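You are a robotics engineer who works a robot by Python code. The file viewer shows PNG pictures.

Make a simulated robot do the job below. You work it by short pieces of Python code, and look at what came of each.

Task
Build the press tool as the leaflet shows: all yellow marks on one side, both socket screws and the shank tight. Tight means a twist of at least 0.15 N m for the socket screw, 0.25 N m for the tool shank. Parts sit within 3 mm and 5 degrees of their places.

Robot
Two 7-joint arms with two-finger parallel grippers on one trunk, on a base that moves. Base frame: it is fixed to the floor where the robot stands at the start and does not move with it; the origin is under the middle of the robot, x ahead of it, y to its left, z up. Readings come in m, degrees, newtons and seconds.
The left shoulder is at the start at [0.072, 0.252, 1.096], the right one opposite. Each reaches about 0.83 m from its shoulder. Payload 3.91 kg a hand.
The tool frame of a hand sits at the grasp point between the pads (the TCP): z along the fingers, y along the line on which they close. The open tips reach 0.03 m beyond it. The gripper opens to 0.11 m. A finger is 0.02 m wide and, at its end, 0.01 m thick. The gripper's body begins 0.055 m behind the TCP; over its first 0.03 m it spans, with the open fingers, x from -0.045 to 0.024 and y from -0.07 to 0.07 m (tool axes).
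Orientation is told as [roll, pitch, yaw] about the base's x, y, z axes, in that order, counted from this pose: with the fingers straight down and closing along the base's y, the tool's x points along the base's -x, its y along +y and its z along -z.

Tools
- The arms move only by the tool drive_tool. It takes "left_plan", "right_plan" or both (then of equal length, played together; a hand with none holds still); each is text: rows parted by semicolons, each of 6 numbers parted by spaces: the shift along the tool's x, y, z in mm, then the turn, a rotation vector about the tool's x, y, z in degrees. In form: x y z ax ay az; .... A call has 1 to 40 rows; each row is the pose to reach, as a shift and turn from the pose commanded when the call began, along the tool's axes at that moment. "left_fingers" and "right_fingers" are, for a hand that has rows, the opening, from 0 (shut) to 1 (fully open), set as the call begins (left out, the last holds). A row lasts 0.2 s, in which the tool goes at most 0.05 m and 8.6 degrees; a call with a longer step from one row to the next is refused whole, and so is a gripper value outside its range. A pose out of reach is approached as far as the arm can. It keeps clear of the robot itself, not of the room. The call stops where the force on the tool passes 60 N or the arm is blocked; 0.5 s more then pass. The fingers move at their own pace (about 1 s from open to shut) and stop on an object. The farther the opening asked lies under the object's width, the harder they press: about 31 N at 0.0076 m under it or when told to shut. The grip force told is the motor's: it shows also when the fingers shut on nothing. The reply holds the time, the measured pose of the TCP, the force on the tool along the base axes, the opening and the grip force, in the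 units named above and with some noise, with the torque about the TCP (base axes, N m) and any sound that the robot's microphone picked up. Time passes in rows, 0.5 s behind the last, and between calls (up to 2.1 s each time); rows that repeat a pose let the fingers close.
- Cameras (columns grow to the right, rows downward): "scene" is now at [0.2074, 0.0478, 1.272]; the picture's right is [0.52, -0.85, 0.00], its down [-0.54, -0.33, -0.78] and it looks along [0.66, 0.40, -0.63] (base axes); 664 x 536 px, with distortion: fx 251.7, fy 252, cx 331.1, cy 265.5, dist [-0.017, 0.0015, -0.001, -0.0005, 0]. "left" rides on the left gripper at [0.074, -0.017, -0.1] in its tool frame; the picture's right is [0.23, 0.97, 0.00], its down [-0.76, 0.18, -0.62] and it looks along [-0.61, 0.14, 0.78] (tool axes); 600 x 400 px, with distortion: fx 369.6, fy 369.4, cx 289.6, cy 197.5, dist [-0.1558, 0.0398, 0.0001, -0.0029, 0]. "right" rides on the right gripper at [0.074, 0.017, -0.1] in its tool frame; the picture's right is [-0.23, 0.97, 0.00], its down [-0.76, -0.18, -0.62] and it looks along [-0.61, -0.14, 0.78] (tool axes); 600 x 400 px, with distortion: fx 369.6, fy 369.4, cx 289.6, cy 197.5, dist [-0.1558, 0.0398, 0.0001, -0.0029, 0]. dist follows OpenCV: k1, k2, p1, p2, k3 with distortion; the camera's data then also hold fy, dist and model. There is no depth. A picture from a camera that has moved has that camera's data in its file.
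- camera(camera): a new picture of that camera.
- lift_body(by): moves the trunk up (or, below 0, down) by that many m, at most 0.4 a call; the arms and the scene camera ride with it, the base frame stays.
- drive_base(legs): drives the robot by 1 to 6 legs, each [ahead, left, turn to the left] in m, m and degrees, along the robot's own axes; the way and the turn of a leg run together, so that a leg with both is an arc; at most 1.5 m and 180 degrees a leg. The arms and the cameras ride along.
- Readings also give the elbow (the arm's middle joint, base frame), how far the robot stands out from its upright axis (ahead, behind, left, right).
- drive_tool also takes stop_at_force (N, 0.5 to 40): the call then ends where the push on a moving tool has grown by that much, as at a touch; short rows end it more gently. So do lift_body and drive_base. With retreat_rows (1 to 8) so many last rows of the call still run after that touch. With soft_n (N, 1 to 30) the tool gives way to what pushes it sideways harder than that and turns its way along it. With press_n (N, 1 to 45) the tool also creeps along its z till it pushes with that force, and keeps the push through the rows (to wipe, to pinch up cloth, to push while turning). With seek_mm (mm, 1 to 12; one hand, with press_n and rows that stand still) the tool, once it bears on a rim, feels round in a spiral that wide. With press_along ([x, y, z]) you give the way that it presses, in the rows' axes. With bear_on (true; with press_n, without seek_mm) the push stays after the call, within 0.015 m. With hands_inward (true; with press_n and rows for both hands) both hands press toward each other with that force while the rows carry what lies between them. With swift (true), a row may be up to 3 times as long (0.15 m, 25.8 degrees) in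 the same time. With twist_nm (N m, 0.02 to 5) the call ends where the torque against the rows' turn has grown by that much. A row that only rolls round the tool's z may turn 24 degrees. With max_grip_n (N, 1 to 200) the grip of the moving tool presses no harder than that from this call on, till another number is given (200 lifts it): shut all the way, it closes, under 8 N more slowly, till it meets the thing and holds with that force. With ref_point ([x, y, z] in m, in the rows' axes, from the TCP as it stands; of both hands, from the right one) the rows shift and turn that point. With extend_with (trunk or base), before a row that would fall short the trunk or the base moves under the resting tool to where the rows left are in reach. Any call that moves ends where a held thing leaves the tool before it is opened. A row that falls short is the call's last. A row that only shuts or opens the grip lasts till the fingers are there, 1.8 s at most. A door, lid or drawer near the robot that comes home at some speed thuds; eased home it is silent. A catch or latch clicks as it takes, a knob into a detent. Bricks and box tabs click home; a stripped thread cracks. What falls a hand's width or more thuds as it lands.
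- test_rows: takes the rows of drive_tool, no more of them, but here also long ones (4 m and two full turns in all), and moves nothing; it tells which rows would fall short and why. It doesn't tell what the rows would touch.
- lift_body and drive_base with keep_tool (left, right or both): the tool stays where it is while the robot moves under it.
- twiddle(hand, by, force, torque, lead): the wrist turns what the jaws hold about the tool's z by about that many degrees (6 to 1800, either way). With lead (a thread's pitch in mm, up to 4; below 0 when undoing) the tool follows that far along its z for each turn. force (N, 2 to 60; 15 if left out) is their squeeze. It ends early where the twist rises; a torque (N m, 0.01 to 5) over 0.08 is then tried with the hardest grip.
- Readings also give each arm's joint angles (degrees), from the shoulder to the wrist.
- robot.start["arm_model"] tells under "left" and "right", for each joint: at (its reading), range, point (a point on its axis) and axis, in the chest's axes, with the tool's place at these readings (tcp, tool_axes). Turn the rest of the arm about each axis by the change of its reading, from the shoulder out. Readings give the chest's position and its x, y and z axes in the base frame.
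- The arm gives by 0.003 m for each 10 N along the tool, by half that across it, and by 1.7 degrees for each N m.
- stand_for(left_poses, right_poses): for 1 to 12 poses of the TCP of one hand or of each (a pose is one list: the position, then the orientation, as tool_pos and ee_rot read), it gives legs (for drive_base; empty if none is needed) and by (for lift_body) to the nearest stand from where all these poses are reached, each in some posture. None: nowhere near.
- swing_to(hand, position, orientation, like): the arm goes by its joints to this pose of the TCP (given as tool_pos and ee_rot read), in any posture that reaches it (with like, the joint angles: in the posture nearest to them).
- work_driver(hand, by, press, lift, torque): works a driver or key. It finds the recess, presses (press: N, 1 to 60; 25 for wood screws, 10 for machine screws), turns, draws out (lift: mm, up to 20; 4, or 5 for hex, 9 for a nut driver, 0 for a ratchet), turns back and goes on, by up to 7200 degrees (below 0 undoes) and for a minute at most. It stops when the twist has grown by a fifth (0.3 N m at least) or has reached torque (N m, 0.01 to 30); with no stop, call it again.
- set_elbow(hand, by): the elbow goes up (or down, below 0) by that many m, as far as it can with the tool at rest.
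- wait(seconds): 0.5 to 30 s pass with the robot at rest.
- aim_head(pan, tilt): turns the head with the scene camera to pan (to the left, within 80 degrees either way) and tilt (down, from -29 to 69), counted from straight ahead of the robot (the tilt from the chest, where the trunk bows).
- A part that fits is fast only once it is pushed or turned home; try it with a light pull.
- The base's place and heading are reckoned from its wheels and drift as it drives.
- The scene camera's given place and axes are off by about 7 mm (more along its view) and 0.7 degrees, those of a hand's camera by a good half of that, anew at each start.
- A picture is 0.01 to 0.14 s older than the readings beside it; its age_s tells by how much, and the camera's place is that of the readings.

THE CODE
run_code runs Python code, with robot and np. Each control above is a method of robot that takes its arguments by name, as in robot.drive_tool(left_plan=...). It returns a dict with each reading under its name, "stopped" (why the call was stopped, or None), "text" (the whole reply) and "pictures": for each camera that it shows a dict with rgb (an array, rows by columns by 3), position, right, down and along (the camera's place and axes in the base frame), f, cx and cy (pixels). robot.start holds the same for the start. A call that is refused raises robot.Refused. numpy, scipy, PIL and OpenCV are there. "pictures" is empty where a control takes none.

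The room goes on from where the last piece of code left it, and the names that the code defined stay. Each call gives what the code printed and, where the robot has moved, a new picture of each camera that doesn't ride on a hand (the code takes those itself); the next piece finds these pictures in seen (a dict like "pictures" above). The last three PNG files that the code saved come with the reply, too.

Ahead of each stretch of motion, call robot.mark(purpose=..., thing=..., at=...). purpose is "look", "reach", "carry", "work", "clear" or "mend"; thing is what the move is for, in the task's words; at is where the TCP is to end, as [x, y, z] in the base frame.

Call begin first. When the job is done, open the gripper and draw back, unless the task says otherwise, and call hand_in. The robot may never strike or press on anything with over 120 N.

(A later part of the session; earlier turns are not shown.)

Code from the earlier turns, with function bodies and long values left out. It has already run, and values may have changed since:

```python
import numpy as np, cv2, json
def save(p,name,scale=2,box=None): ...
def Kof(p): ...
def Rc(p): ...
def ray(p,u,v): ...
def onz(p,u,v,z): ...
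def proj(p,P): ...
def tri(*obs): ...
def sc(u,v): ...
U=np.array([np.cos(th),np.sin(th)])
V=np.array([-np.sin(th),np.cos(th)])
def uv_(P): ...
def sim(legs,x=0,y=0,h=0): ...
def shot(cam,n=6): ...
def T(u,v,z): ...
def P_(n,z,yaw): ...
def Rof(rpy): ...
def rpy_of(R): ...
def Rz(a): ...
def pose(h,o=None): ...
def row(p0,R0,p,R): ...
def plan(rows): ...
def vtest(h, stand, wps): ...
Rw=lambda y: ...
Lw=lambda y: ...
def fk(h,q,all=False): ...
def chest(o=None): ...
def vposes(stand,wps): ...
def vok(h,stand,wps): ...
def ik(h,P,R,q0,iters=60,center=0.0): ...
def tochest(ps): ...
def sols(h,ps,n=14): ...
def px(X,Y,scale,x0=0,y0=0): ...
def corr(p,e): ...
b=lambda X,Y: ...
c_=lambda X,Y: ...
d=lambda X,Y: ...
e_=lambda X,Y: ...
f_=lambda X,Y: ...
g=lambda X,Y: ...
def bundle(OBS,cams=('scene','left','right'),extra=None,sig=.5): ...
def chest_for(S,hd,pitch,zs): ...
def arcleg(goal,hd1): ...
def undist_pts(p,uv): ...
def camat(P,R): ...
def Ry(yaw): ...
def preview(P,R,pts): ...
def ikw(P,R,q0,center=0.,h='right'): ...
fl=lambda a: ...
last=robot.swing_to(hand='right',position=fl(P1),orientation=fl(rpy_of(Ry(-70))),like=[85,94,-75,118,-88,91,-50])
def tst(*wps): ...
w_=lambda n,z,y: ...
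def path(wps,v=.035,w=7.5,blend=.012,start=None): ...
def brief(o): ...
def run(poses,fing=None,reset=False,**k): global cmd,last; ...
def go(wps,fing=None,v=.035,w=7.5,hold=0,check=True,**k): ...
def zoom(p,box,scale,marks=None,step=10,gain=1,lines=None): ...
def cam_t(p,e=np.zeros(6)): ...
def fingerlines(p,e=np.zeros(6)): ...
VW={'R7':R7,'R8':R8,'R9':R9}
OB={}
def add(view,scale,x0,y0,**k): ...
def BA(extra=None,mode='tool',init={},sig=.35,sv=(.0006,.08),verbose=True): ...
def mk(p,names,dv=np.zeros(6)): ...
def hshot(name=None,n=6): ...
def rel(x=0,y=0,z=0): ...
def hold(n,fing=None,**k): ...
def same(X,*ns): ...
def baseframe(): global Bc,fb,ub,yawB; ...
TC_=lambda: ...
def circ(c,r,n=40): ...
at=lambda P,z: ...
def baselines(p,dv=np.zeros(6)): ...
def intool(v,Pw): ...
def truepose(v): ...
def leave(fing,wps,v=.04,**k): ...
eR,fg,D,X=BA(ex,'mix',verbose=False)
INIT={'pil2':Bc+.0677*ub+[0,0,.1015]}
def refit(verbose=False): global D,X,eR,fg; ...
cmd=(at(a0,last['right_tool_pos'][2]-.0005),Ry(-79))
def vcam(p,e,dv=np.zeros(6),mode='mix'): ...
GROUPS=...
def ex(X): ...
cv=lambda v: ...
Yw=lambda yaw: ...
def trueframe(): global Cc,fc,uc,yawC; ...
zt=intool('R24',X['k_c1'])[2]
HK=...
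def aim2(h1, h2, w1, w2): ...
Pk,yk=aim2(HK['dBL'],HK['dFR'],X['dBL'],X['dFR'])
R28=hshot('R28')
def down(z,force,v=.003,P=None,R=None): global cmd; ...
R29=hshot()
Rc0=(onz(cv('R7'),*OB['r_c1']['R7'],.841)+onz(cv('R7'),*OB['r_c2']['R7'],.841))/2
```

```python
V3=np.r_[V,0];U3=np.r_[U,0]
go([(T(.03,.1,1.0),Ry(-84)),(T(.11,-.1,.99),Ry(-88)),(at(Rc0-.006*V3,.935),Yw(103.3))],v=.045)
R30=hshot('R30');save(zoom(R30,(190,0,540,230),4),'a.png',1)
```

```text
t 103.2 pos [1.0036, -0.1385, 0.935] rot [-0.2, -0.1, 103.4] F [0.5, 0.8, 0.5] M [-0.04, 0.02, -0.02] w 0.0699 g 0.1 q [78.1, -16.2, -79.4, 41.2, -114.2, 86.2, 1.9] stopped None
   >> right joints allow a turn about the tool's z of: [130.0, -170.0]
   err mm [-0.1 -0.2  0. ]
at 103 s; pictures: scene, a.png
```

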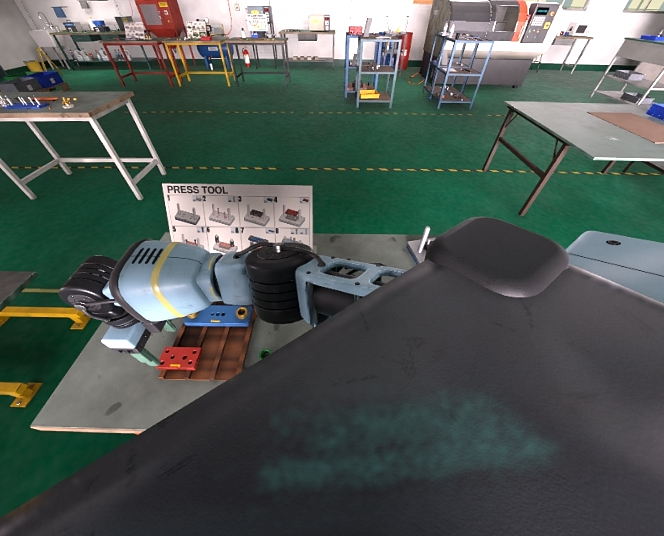

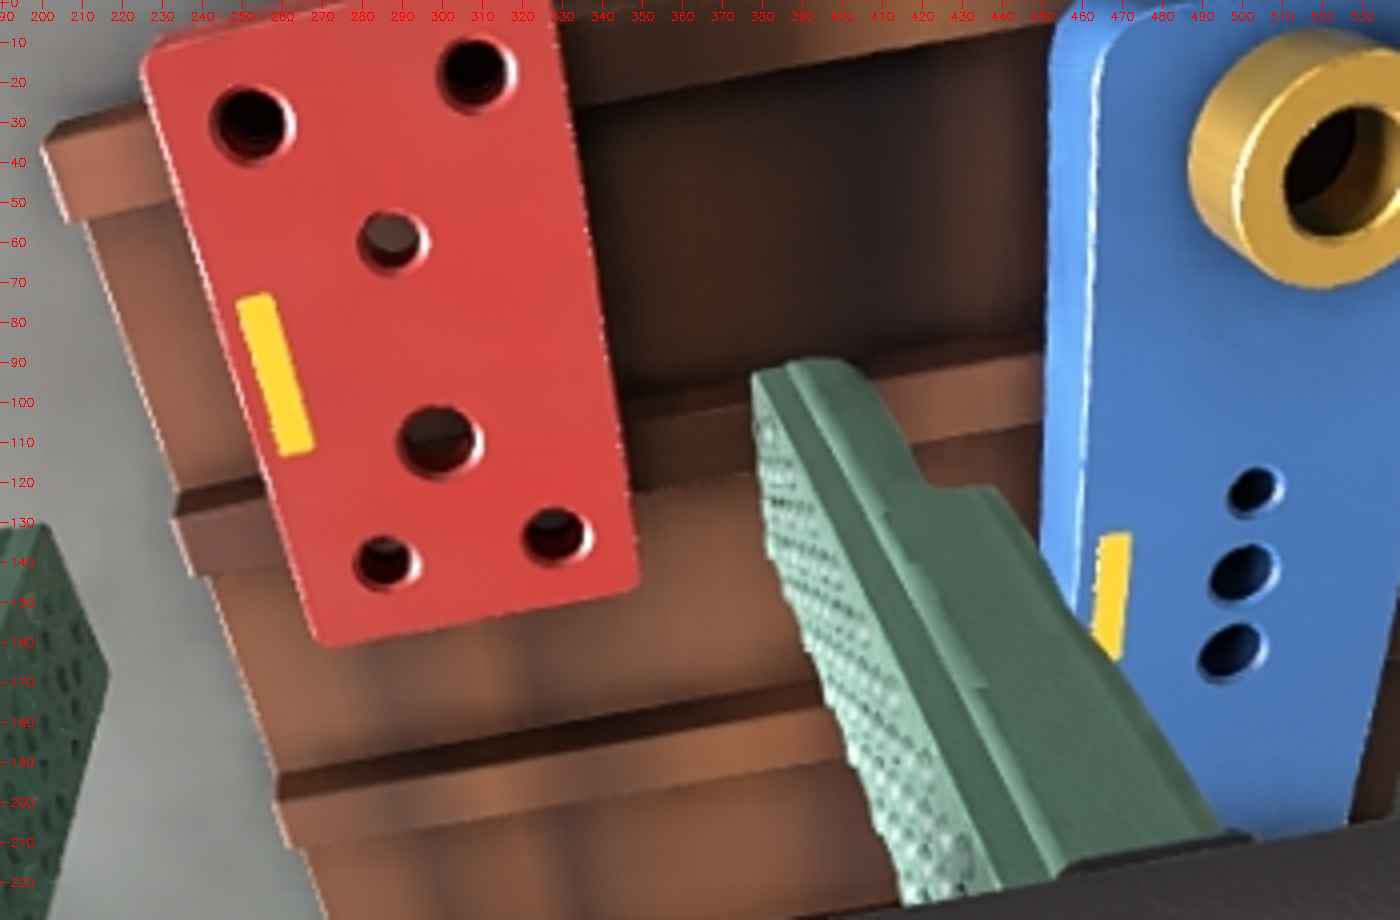

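```python
add('R30',4,190,0,r_sFL=(252,125),r_dBL=(476,73),r_c1=(393,242),r_c2=(440,443),r_dFR=(387,564),r_sBR=(557,537),r_ym=(276,378),b_1=(1255,493),b_c=(1244,574),b_2=(1232,653),b_L=(1345,172))
add('R7',7,400,0,b_1=(790,666),b_c=(744,639),b_2=(698,612),b_L=(975,782),b_R=(547,535))
GROUPS+=[('r_dFR','r_sBR','r_c1','r_c2','r_ym','r_dBL','r_sFL'),('b_c','b_1','b_2'),('b_L','b_R')]
INIT.update(b_R=T(.07,-.23,.86),r_sFL=T(.2,-.39,.84))
refit()
for n in X:
    if n[:2] in('r_','b_'): print(n,X[n],uv_(X[n]))
print(D['R30'])
Rc_=(X['r_c1']+X['r_c2'])/2
Pr,yr=aim2(HK['dBL'],HK['dFR'],X['r_dBL'],X['r_dFR']);print(Rc_,Pr,yr);print(aim2(HK['sFL'],HK['sBR'],X['r_sFL'],X['r_sBR']))
print('rail',[uv_(onz(cv('R30'),*px(*a,4,190,0),.829)) for a in((174,516),(191,575),(42,150),(67,221))])
tst((at(Rc_,.863),Yw(yr)))
```

```text
cost 72.7 dof 167 e [-0.0017  0.0023  0.0008 -0.0096  0.0046 -0.0015] sd [0.0002 0.0018 0.0023 0.0015 0.0012 0.001 ] fing [0.0095 0.0009 0.0321] [0.0001 0.0001 0.0029]
r_dFR [ 1.0065 -0.0979  0.841 ] [ 0.201 -0.331]
r_sBR [ 0.981  -0.1028  0.841 ] [ 0.175 -0.33 ]
r_c2 [ 0.9989 -0.1181  0.841 ] [ 0.189 -0.349]
r_c1 [ 1.0057 -0.1475  0.841 ] [ 0.188 -0.379]
r_dBL [ 0.9954 -0.1695  0.841 ] [ 0.173 -0.398]
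r_ym [ 1.022  -0.1281  0.8411] [ 0.209 -0.364]
r_sFL [ 1.0237 -0.1629  0.841 ] [ 0.202 -0.398]
b_1 [ 0.8749 -0.1156  0.8449] [ 0.069 -0.316]
b_c [ 0.8716 -0.1014  0.8448] [ 0.069 -0.302]
b_2 [ 0.8683 -0.0865  0.8448] [ 0.07  -0.287]
b_L [ 0.8873 -0.1677  0.8585] [ 0.068 -0.37 ]
b_R [ 0.8563 -0.0342  0.8585] [ 0.07  -0.233]
[-0.      0.0001 -0.0001  0.      0.     -0.0002]
spans 0.07209505173281922 0.07245853778537302
[ 1.0023 -0.1328  0.841 ] [ 1.0025 -0.1331  0.8636] 103.19897222905854
spans 0.07332966420141364 0.07366990666961779
(array([ 1.0026, -0.133 ,  0.8636]), np.float64(103.00948855110971))
rail [array([ 0.233, -0.341]), array([ 0.234, -0.33 ]), array([ 0.233, -0.399]), array([ 0.233, -0.389])]
right hand would fall short: row 1 (row 1: the arm would meet the robot's body; short by 0.036 m and 0.0 degrees; the last pose is in reach with the trunk moved by -0.05 m; with extend_with the robot looks for a place from which the rows are in reach)
at 103 s; pictures: scene
```

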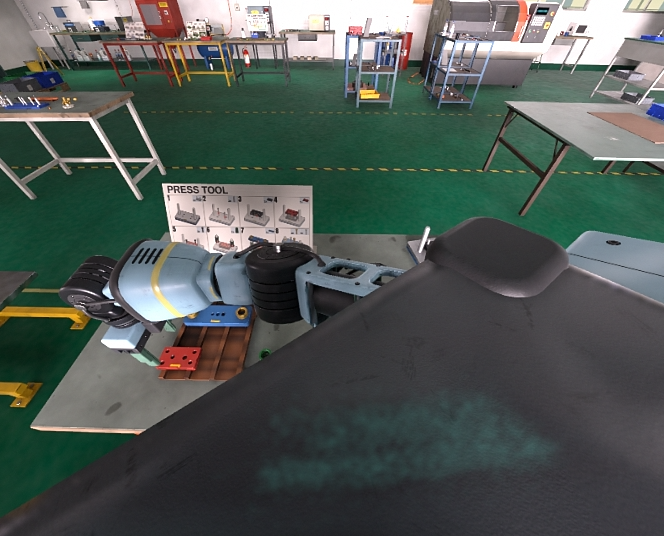

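```python
def lift(by,**k):
    global last,cmd
    last=robot.lift_body(by=by,**k);brief(last);print(last['chest position'],last['trunk travel left (down, up)'],last['left_tool_pos'])
    print('   vs cmd',((pose('right')[0]-cmd[0])*1000).round(1))
lift(-.05)
cmd=(at(cmd[0],last['right_tool_pos'][2]),cmd[1])
tst((at(Rc_,.864),Yw(103.1)))
```

```text
t 104.4 pos [1.0035, -0.1385, 0.8847] rot [-0.1, 0.0, 103.4] F [-0.1, 0.0, 0.4] M [0.01, -0.01, 0.0] w 0.0699 g 0.0 q [92.0, -10.6, -89.0, 56.1, -106.0, 84.3, 13.0] stopped None
[1.2298, 0.2875, 1.2111] [-0.462, 0.053] [1.3243, -0.2112, 1.1747]
   vs cmd [ -0.2  -0.2 -50.3]
every row is in reach
at 104 s; pictures: scene
```

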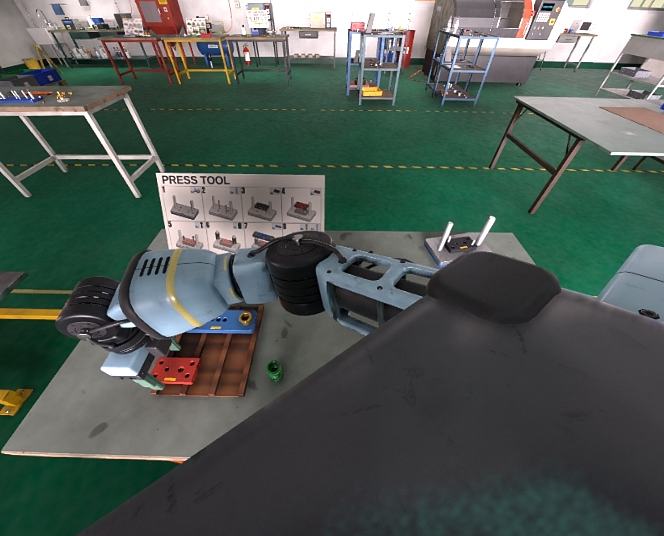

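```python
cmd=(at(cmd[0],.885),cmd[1])
g_=Rc_+.0004*U3
go([(at(g_,.876),Yw(103.1),.01),(at(g_,.8637),None,.008)])
hold(1,0.)
R31=hshot();save(zoom(R31,(160,0,430,260),5),'a.png',1)
```

```text
t 105.7 pos [1.0032, -0.1337, 0.8632] rot [0.1, 0.2, 103.1] F [0.5, -0.5, 0.4] M [0.04, 0.02, -0.03] w 0.0699 g 0.0 q [90.1, -10.0, -90.2, 56.6, -107.2, 82.5, 13.7] stopped None
   >> right joints allow a turn about the tool's z of: [160.0, -180.0]
   err mm [ 0.5 -1.  -0.5]
t 106.7 pos [1.0038, -0.1335, 0.8617] rot [0.1, 0.2, 103.1] F [-0.4, 0.3, 0.0] M [0.06, -0.04, -0.02] w 0.0519 g 31.1 q [90.0, -10.1, -90.3, 56.4, -107.3, 82.3, 13.6] stopped None
   >> left_mean force: [0.01, 0.2, -0.02]
   >> right_mean force: [0.07, 0.24, 0.01]
   >> right joints allow a turn about the tool's z of: [160.0, -180.0]
   err mm [ 1.1 -0.8 -2. ]
at 107 s; pictures: scene, a.png
```

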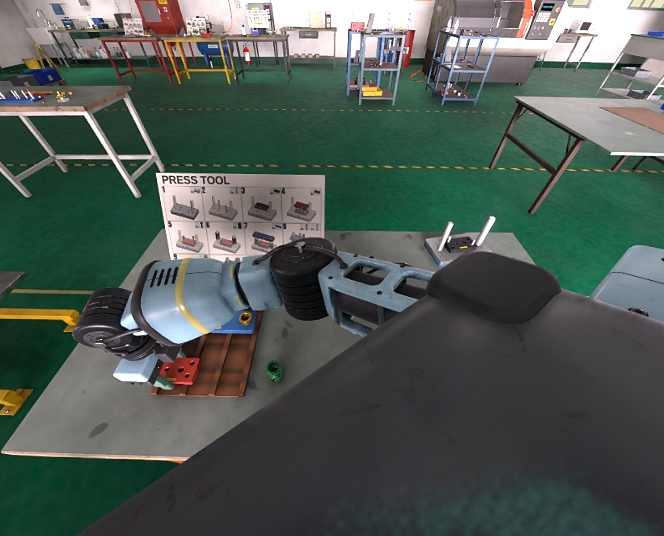

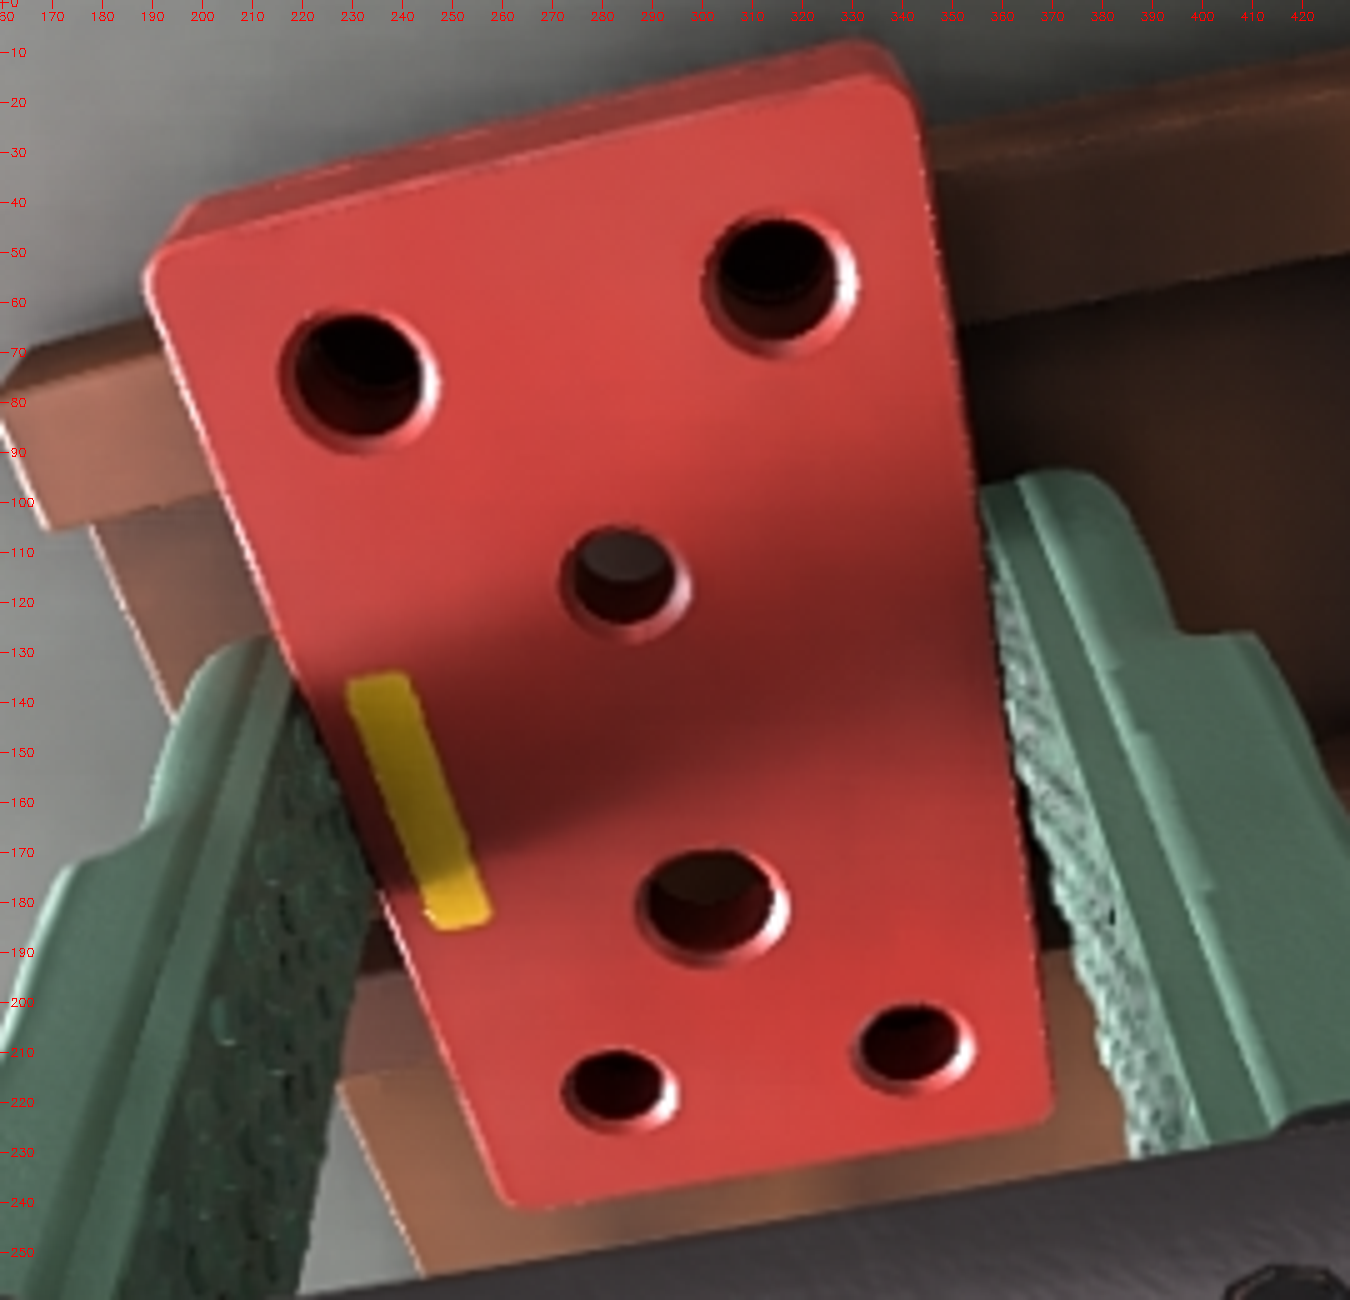

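```python
pix=dict(sFL=(359,381),dBL=(780,284),c1=(625,583),c2=(712,908),dFR=(620,1091),sBR=(913,1048))
ref=np.array([HK[n] for n in pix]);sz=lambda A:np.sqrt(((A-A.mean(0))**2).sum())
from scipy.optimize import brentq
hz=lambda z:np.array([onz(TC_(),*px(*a,5,160,0),z) for a in pix.values()])
zr=brentq(lambda z:sz(hz(z))-sz(ref),.01,.04);HR=dict(zip(pix,hz(zr)));print(zr,((hz(zr)-ref)*1000).round(1))
Pr,yr=aim2(HR['dBL'],HR['dFR'],X['dBL'],X['dFR']);print(Pr,yr,Pk,yk)
robot.mark(purpose="carry",thing="red stripper plate",at=fl(at(Pr,.887)))
go([(at(cmd[0],.885),None,.018),(T(.17,-.3,.955),None,.03),(T(.11,-.1,.985),Ry(-88)),(T(.02,.1,.985),Ry(-84)),(at(Pr+.09*fc,.965),Yw(yr)),(at(Pr,.925),None,.03),(at(Pr,.912),None,.005)],v=.042)
R32=hshot('R32');save(zoom(R32,(150,0,450,260),5,lines=baselines(R32)),'a.png',1)
```

```text
0.02025120797832254 [[-1.4 -0.1 -2.4]
 [-1.2 -0.1 -2.4]
 [-1.4 -0.1 -2.4]
 [-1.4 -0.  -2.4]
 [-1.3 -0.  -2.4]
 [-1.4 -0.  -2.4]]
spans 0.07208502077832844 0.07193909749520695
[0.4485 0.497  0.8603] 114.65956626120112 [0.448  0.4982 0.8627] 114.70404629550228
t 113.2 pos [0.4474, 0.4974, 0.911] rot [-0.2, -0.2, 114.6] F [0.2, -0.3, -3.9] M [-0.01, -0.03, -0.04] w 0.0519 g 31.0 q [84.1, 80.6, -80.4, 57.0, -85.4, 75.8, -90.1] stopped None
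   >> right joints allow a turn about the tool's z of: [260.0, -80.0]
   err mm [-1.1  0.4 -1. ]
at 113 s; pictures: scene, a.png
```

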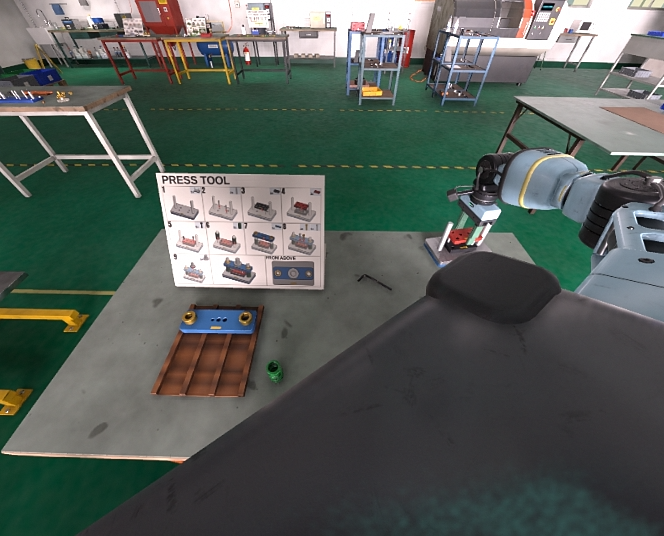

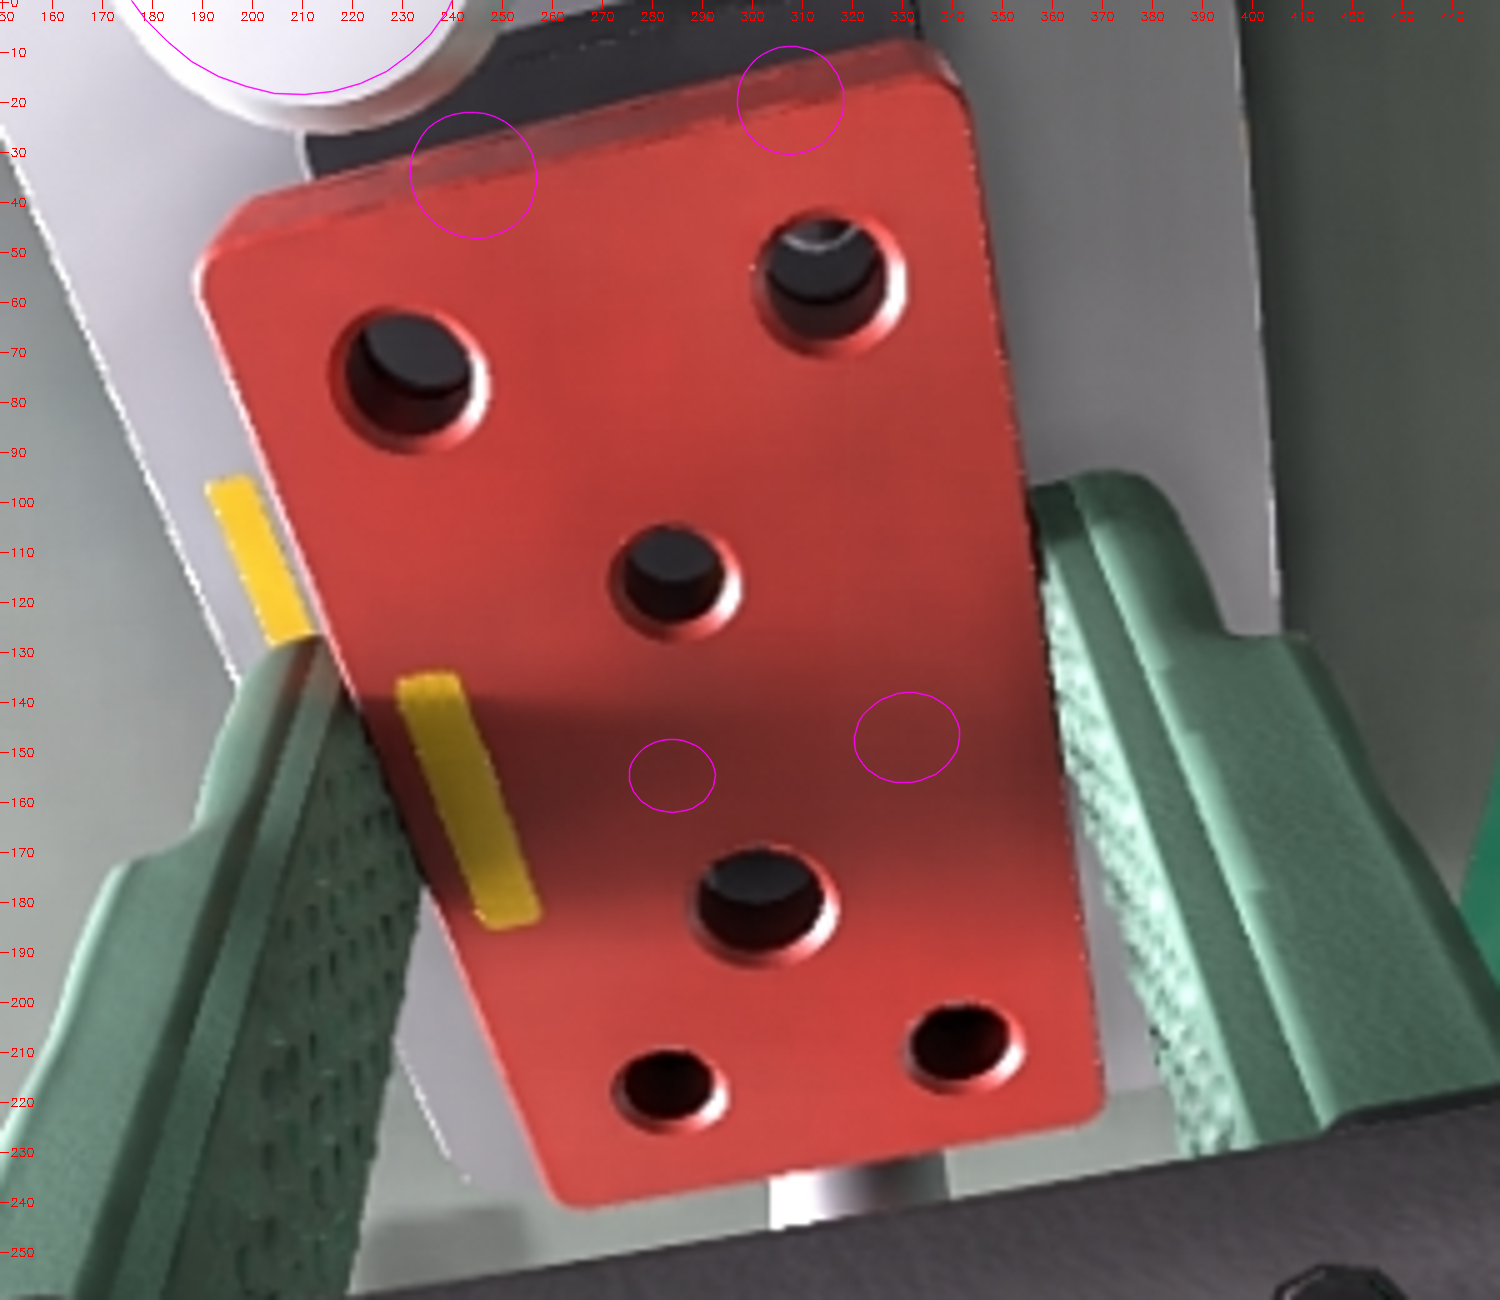

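```python
down(.879,8,.004)
R33=hshot();save(zoom(R33,(150,0,450,260),4),'a.png',1)
```

```text
t 115.6 pos [0.4476, 0.4969, 0.8867] rot [0.0, -0.1, 114.5] F [0.5, 0.4, -2.7] M [-0.04, -0.03, 0.02] w 0.0519 g 31.1 q [84.8, 79.0, -86.1, 54.7, -82.2, 71.3, -91.2] stopped stopped in row 10 (right hand): the force on the tool changed by as much as was asked; the commanded pose now lies on the row's line, as far along as the tool got
   >> right joints allow a turn about the tool's z of: [260.0, -80.0]
   >> stopped in row 10 (right hand): the force on the tool changed by as much as was asked; the commanded pose now lies on the row's line, as far along as the tool got
at 116 s; pictures: scene, a.png
```

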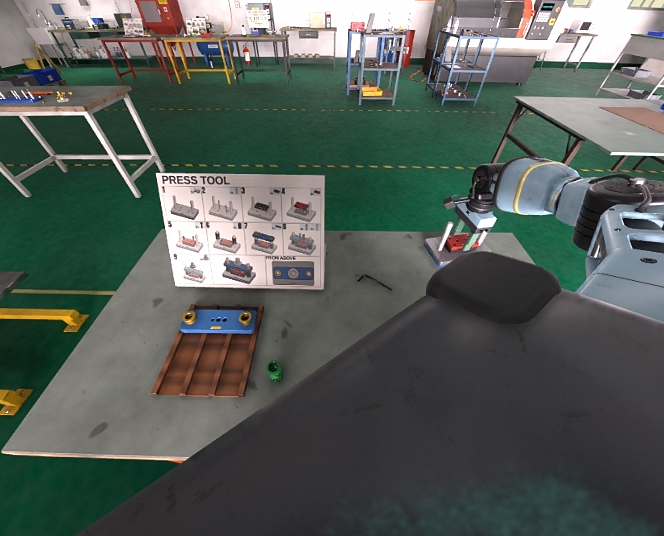

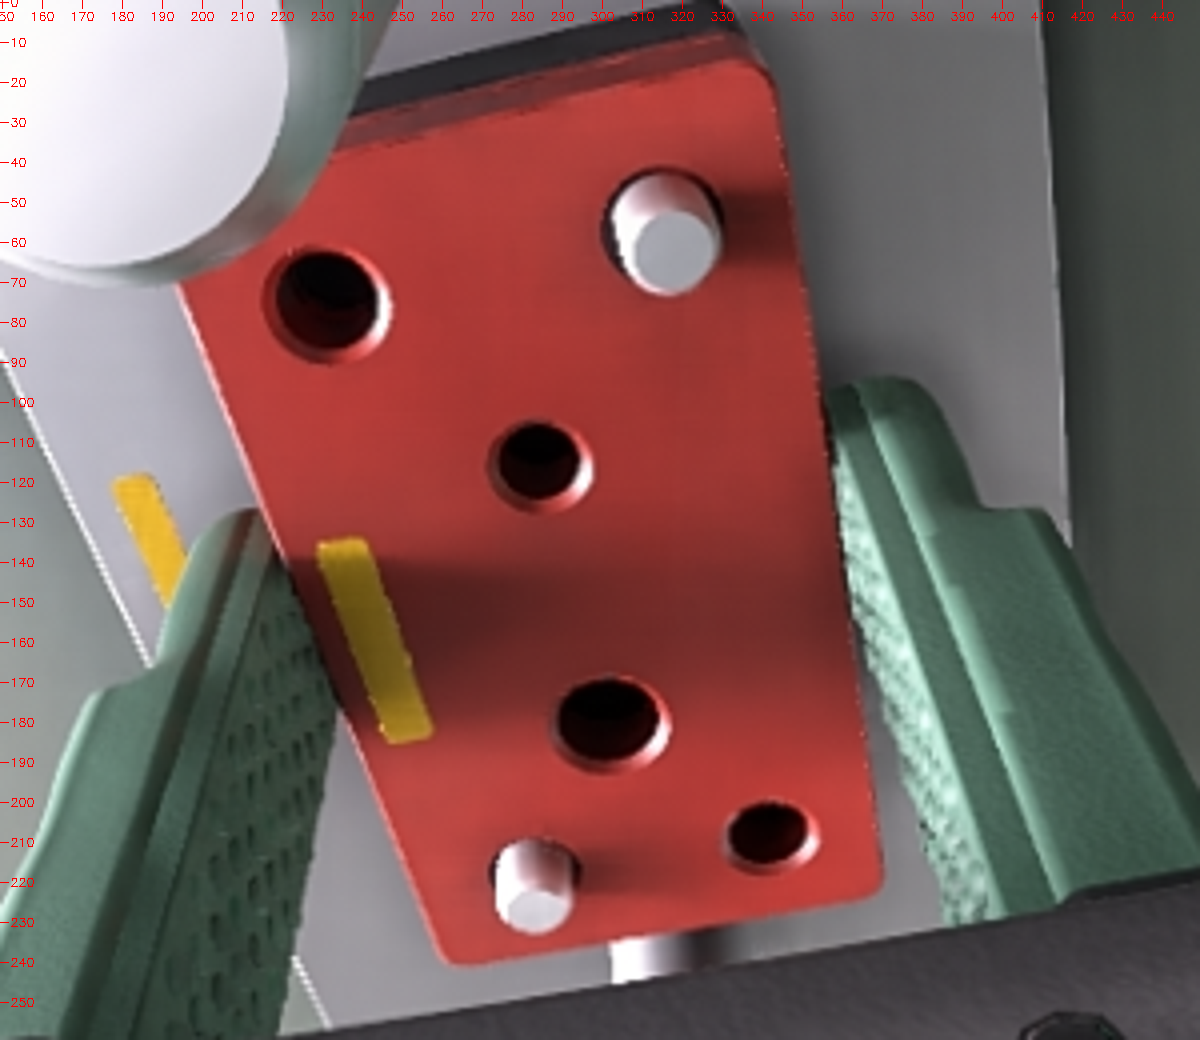

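```python
ZRED=last['right_tool_pos'][2]-zr
robot.mark(purpose="clear",thing="red stripper plate",at=fl(at(Cc+.03*fc,.96)))
leave(.066,[(at(Pr,.91),None,.02),(at(Cc+.03*fc-.004*uc,.955),None,.03)])
R34=hshot('R34')
robot.mark(purpose="reach",thing="first socket screw",at=fl(at(X['scr2'],.887)))
go([(T(.07,.355,.97),Ry(-88)),(T(.135,.353,.942),Ry(-90),.03),(at(X['scr2'],.912),None,.02),(at(X['scr2'],.904),None,.008)],fing=.026,v=.045)
R35=hshot('R35')
save(zoom(R34,(200,0,470,230),5),'b.png',1)
save(zoom(R35,(200,0,500,220),5,marks=mk(R35,['scr1','scr2'])),'a.png',1)
```

```text
t 117.3 pos [0.4756, 0.5058, 0.9535] rot [0.1, -0.2, 114.4] F [-0.1, 0.3, -0.3] M [-0.01, -0.02, -0.02] w 0.0659 g 0.1 q [89.5, 89.1, -81.8, 70.4, -86.8, 79.4, -84.5] stopped None
   >> right joints allow a turn about the tool's z of: [250.0, -80.0]
   err mm [-1.3 -1.3 -1.5]
t 120.2 pos [0.806, 0.5571, 0.9028] rot [0.0, 0.2, 104.0] F [-0.4, 0.3, -0.6] M [0.01, 0.01, -0.02] w 0.0258 g 0.1 q [87.3, 132.8, -109.7, 140.3, -109.2, 56.4, -44.4] stopped None
   >> right joints allow a turn about the tool's z of: [230.0, -200.0]
   err mm [ 0.1  0.7 -1.2]
at 120 s; pictures: scene, b.png, a.png
```

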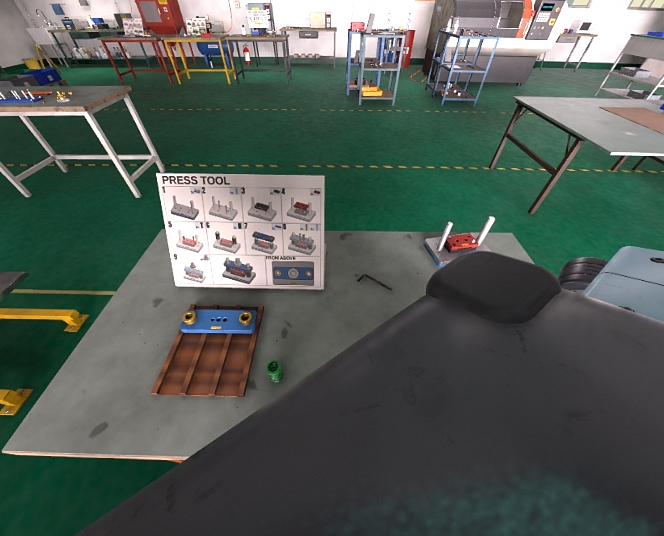

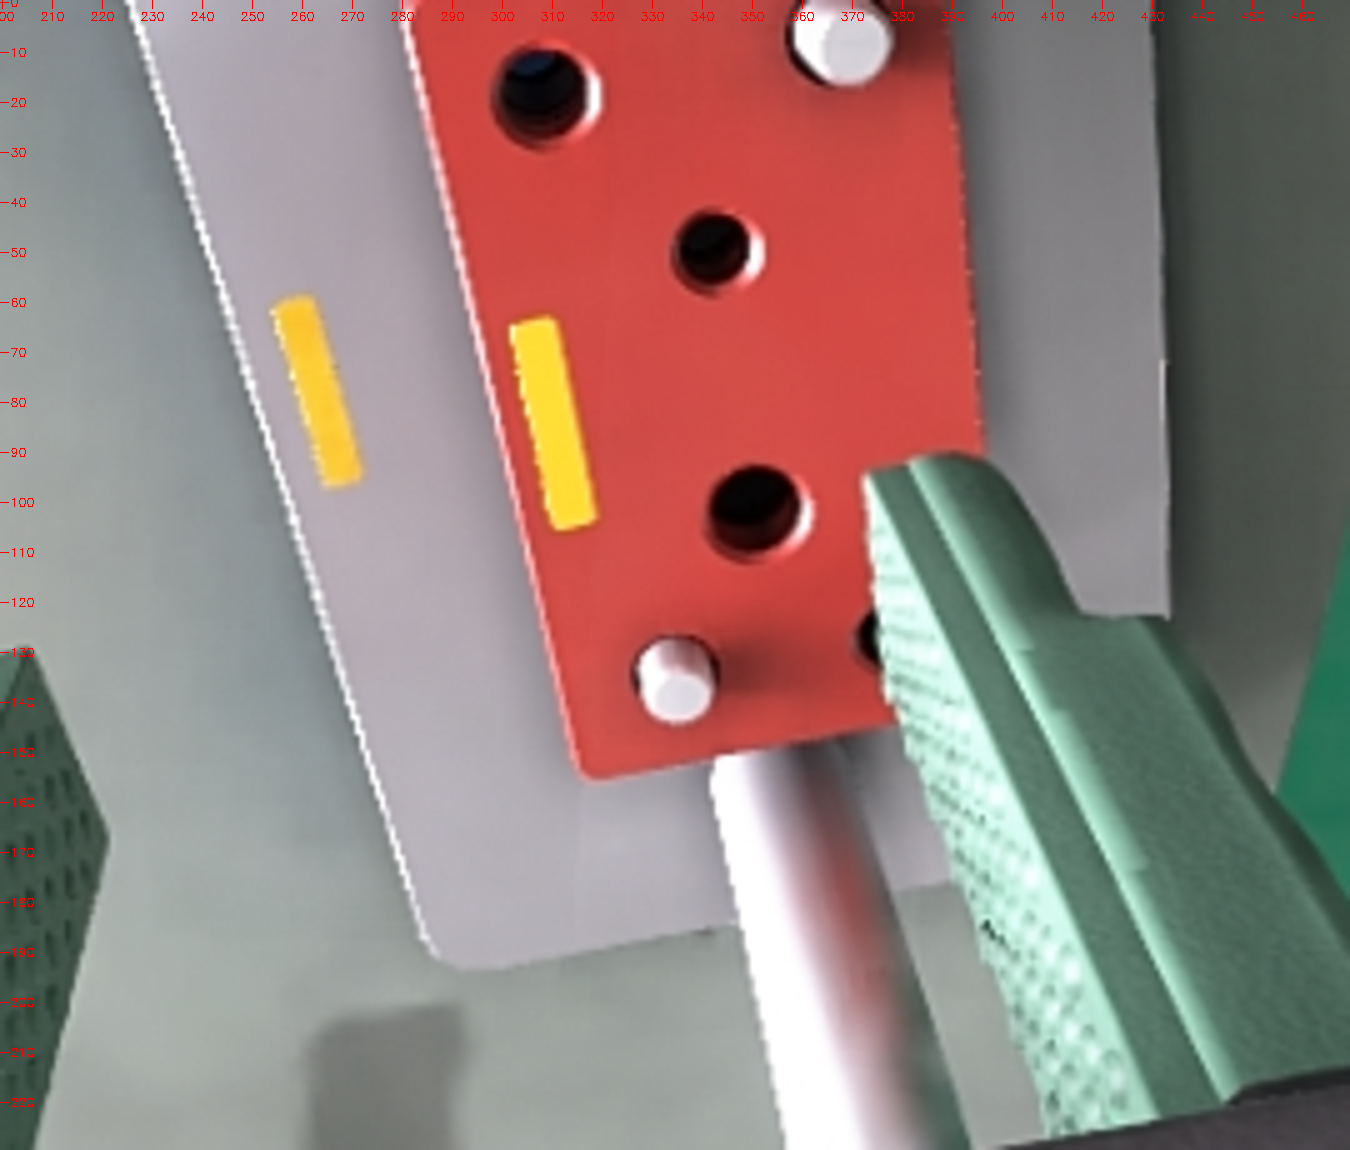

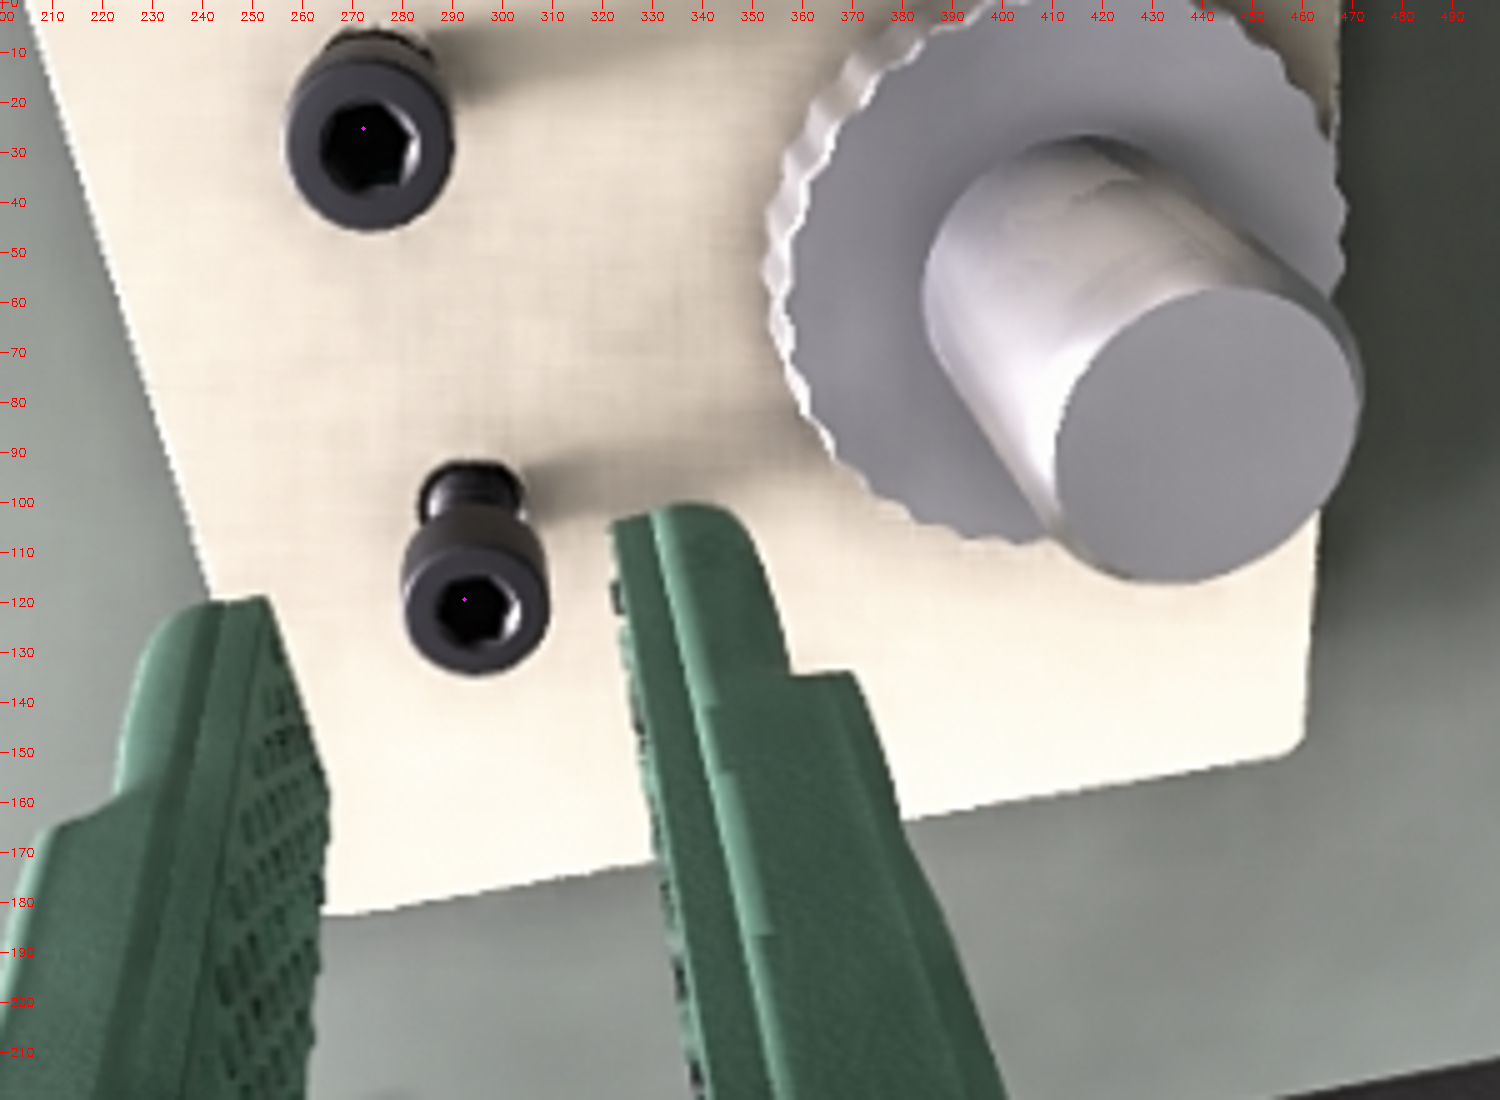

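```python
add('R35',5,200,0,scr2=(476,611),scr1=(370,148),h_scr2=(472,506),sh=(1208,435))
add('R8',6,70,0,sh=(545,852));add('R9',6,190,50,sh=(880,1108))
add('R34',5,200,0,ym=(317,394),s_sFL=(547,96),s_c1=(718,253),s_c2=(759,514))
for k_ in('R28','R32'): VW.pop(k_,None)
refit()
for n in('scr1','scr2','sh','h_scr1'): print(n,X[n],intool('R35',X[n]))
print(D['R35'],D['R34'],cmd[0]);h2=onz(cv('R35'),*OB['h_scr2']['R35'],X['h_dow1'][2]);print(h2)
print(ZRED,onz(cv('R34'),*OB['s_sFL']['R34'],ZRED),X['sFL'])
ls=[proj(cv('R35'),circ(X['scr2']-[0,0,dz],.0065)) for dz in(0,.008)]+[proj(cv('R35'),circ(X['sh']-[0,0,dz],r)) for dz,r in((0,.0108),(.032,.012),(.032,.024))]
save(zoom(R35,(250,0,490,160),6,lines=ls,gain=1.4),'a.png',1)
```

```text
cost 81.6 dof 176 e [-0.0017  0.0023  0.0009 -0.0095  0.0049 -0.0017] sd [0.0002 0.0018 0.0023 0.0015 0.0012 0.0009] fing [0.0095 0.0008 0.0322] [0.0001 0.0001 0.0029]
scr1 [0.8141 0.5174 0.8615] [0.0388 0.0019 0.0426]
scr2 [0.8054 0.5566 0.8607] [-0.0013  0.0009  0.0432]
sh [0.7549 0.529  0.8843] [0.0133 0.0566 0.0197]
h_scr1 [0.8142 0.5181 0.8382] [0.0381 0.0017 0.0659]
[ 0.0004 -0.0009  0.0001 -0.0002 -0.0001 -0.0002] [ 0.0002  0.0003  0.0001  0.0002 -0.0001  0.    ] [0.8059 0.5564 0.904 ]
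[0.8053 0.5568 0.8383]
0.8664487920216775 [0.4737 0.4733 0.8664] [0.4747 0.4735 0.8401]
at 120 s; pictures: a.png
```

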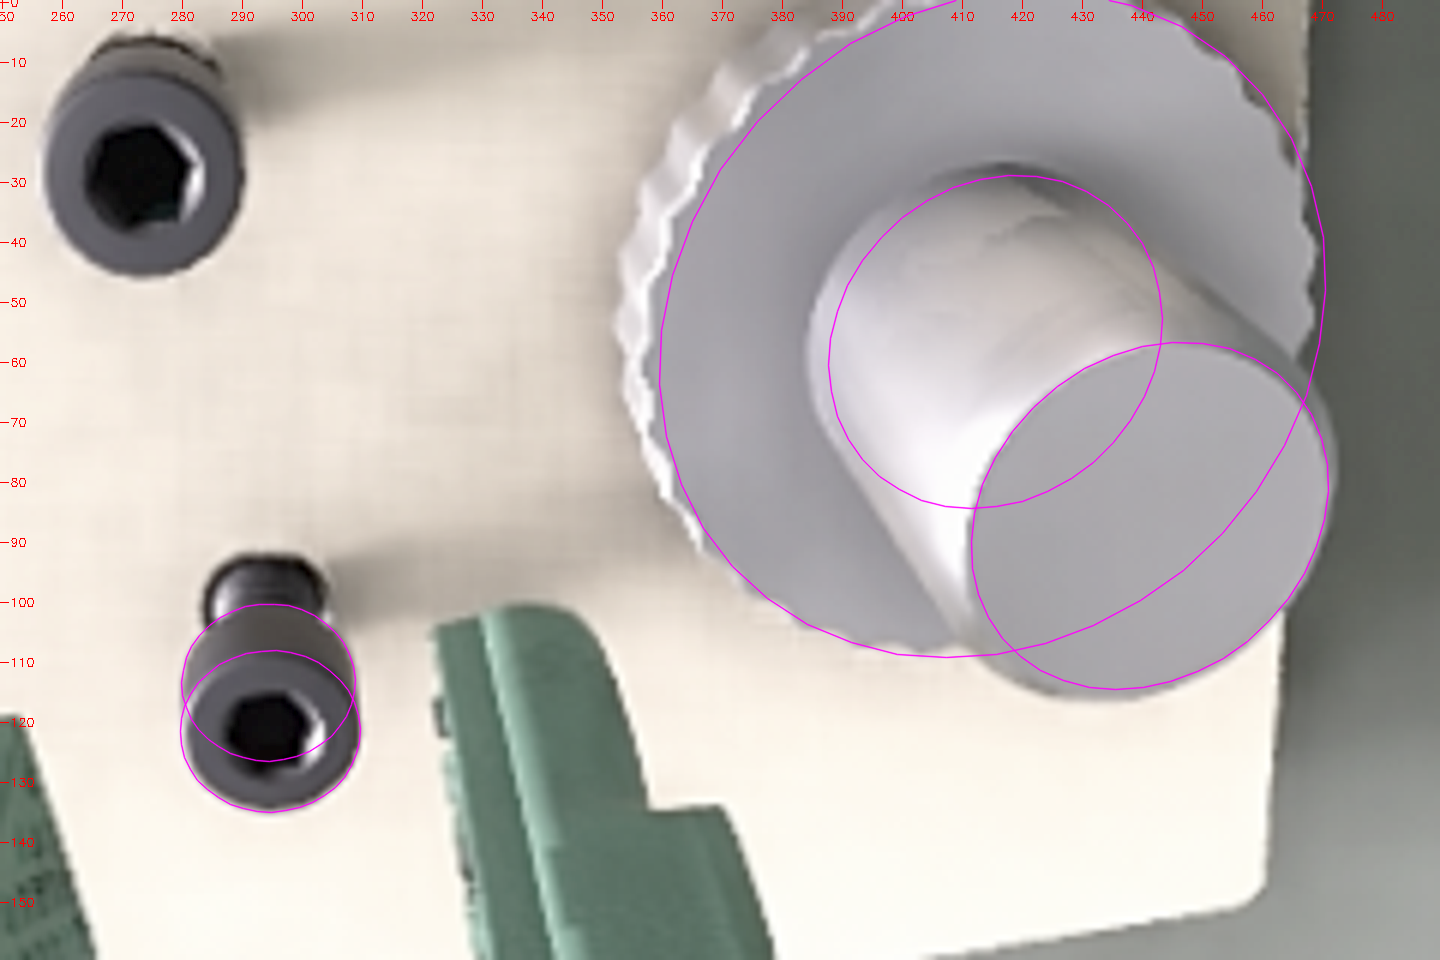

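```python
def aimpt(v,Pw,tool=(0,0,0),wrel=.5):
    # blend of absolute and relative aim for putting a tool point on a world point
    t=intool(v,Pw)-np.array(tool);return wrel*rel(*t)+(1-wrel)*(np.array(Pw)-cmd[1]@np.array(tool))
g_=aimpt('R35',X['scr2'],(0,0,.0245));print(g_)
go([(g_,None,.008)])
hold(1,0.)
R36=hshot();save(zoom(R36,(220,60,400,200),6,gain=1.4),'a.png',1)
tst((cmd[0]+[0,0,.021],cmd[1]),(T(.155,.357,.945),cmd[1]),(T(.12,.365,.965),cmd[1]),(at(X['sBR'],.99),Yw(yawC-20)),(at(X['sBR'],.9),Yw(yawC-20)),(at(X['sBR'],.9),Yw(yawC+22)),(at(X['sBR'],.9),Yw(yawC-66)))
```

```text
[0.8051 0.557  0.8853]
t 121.4 pos [0.8044, 0.5577, 0.8859] rot [0.0, 0.3, 104.0] F [-0.4, -0.8, -0.7] M [0.0, 0.0, -0.03] w 0.0258 g 0.0 q [87.7, 130.2, -113.4, 138.4, -112.3, 54.0, -42.6] stopped None
   >> right joints allow a turn about the tool's z of: [230.0, -200.0]
   err mm [-0.7  0.7  0.6]
t 121.9 pos [0.8052, 0.5559, 0.8855] rot [0.1, -0.2, 104.0] F [-0.7, -0.5, 1.6] M [-0.01, 0.02, 0.01] w 0.0119 g 30.9 q [87.7, 130.1, -113.5, 138.7, -113.2, 54.5, -41.8] stopped None
   >> left_mean force: [0.24, -0.07, 0.17]
   >> right_mean force: [-0.3, 0.03, 0.12]
   >> right joints allow a turn about the tool's z of: [230.0, -200.0]
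   err mm [ 0.1 -1.1  0.2]
every row is in reach
at 122 s; pictures: scene, a.png
```

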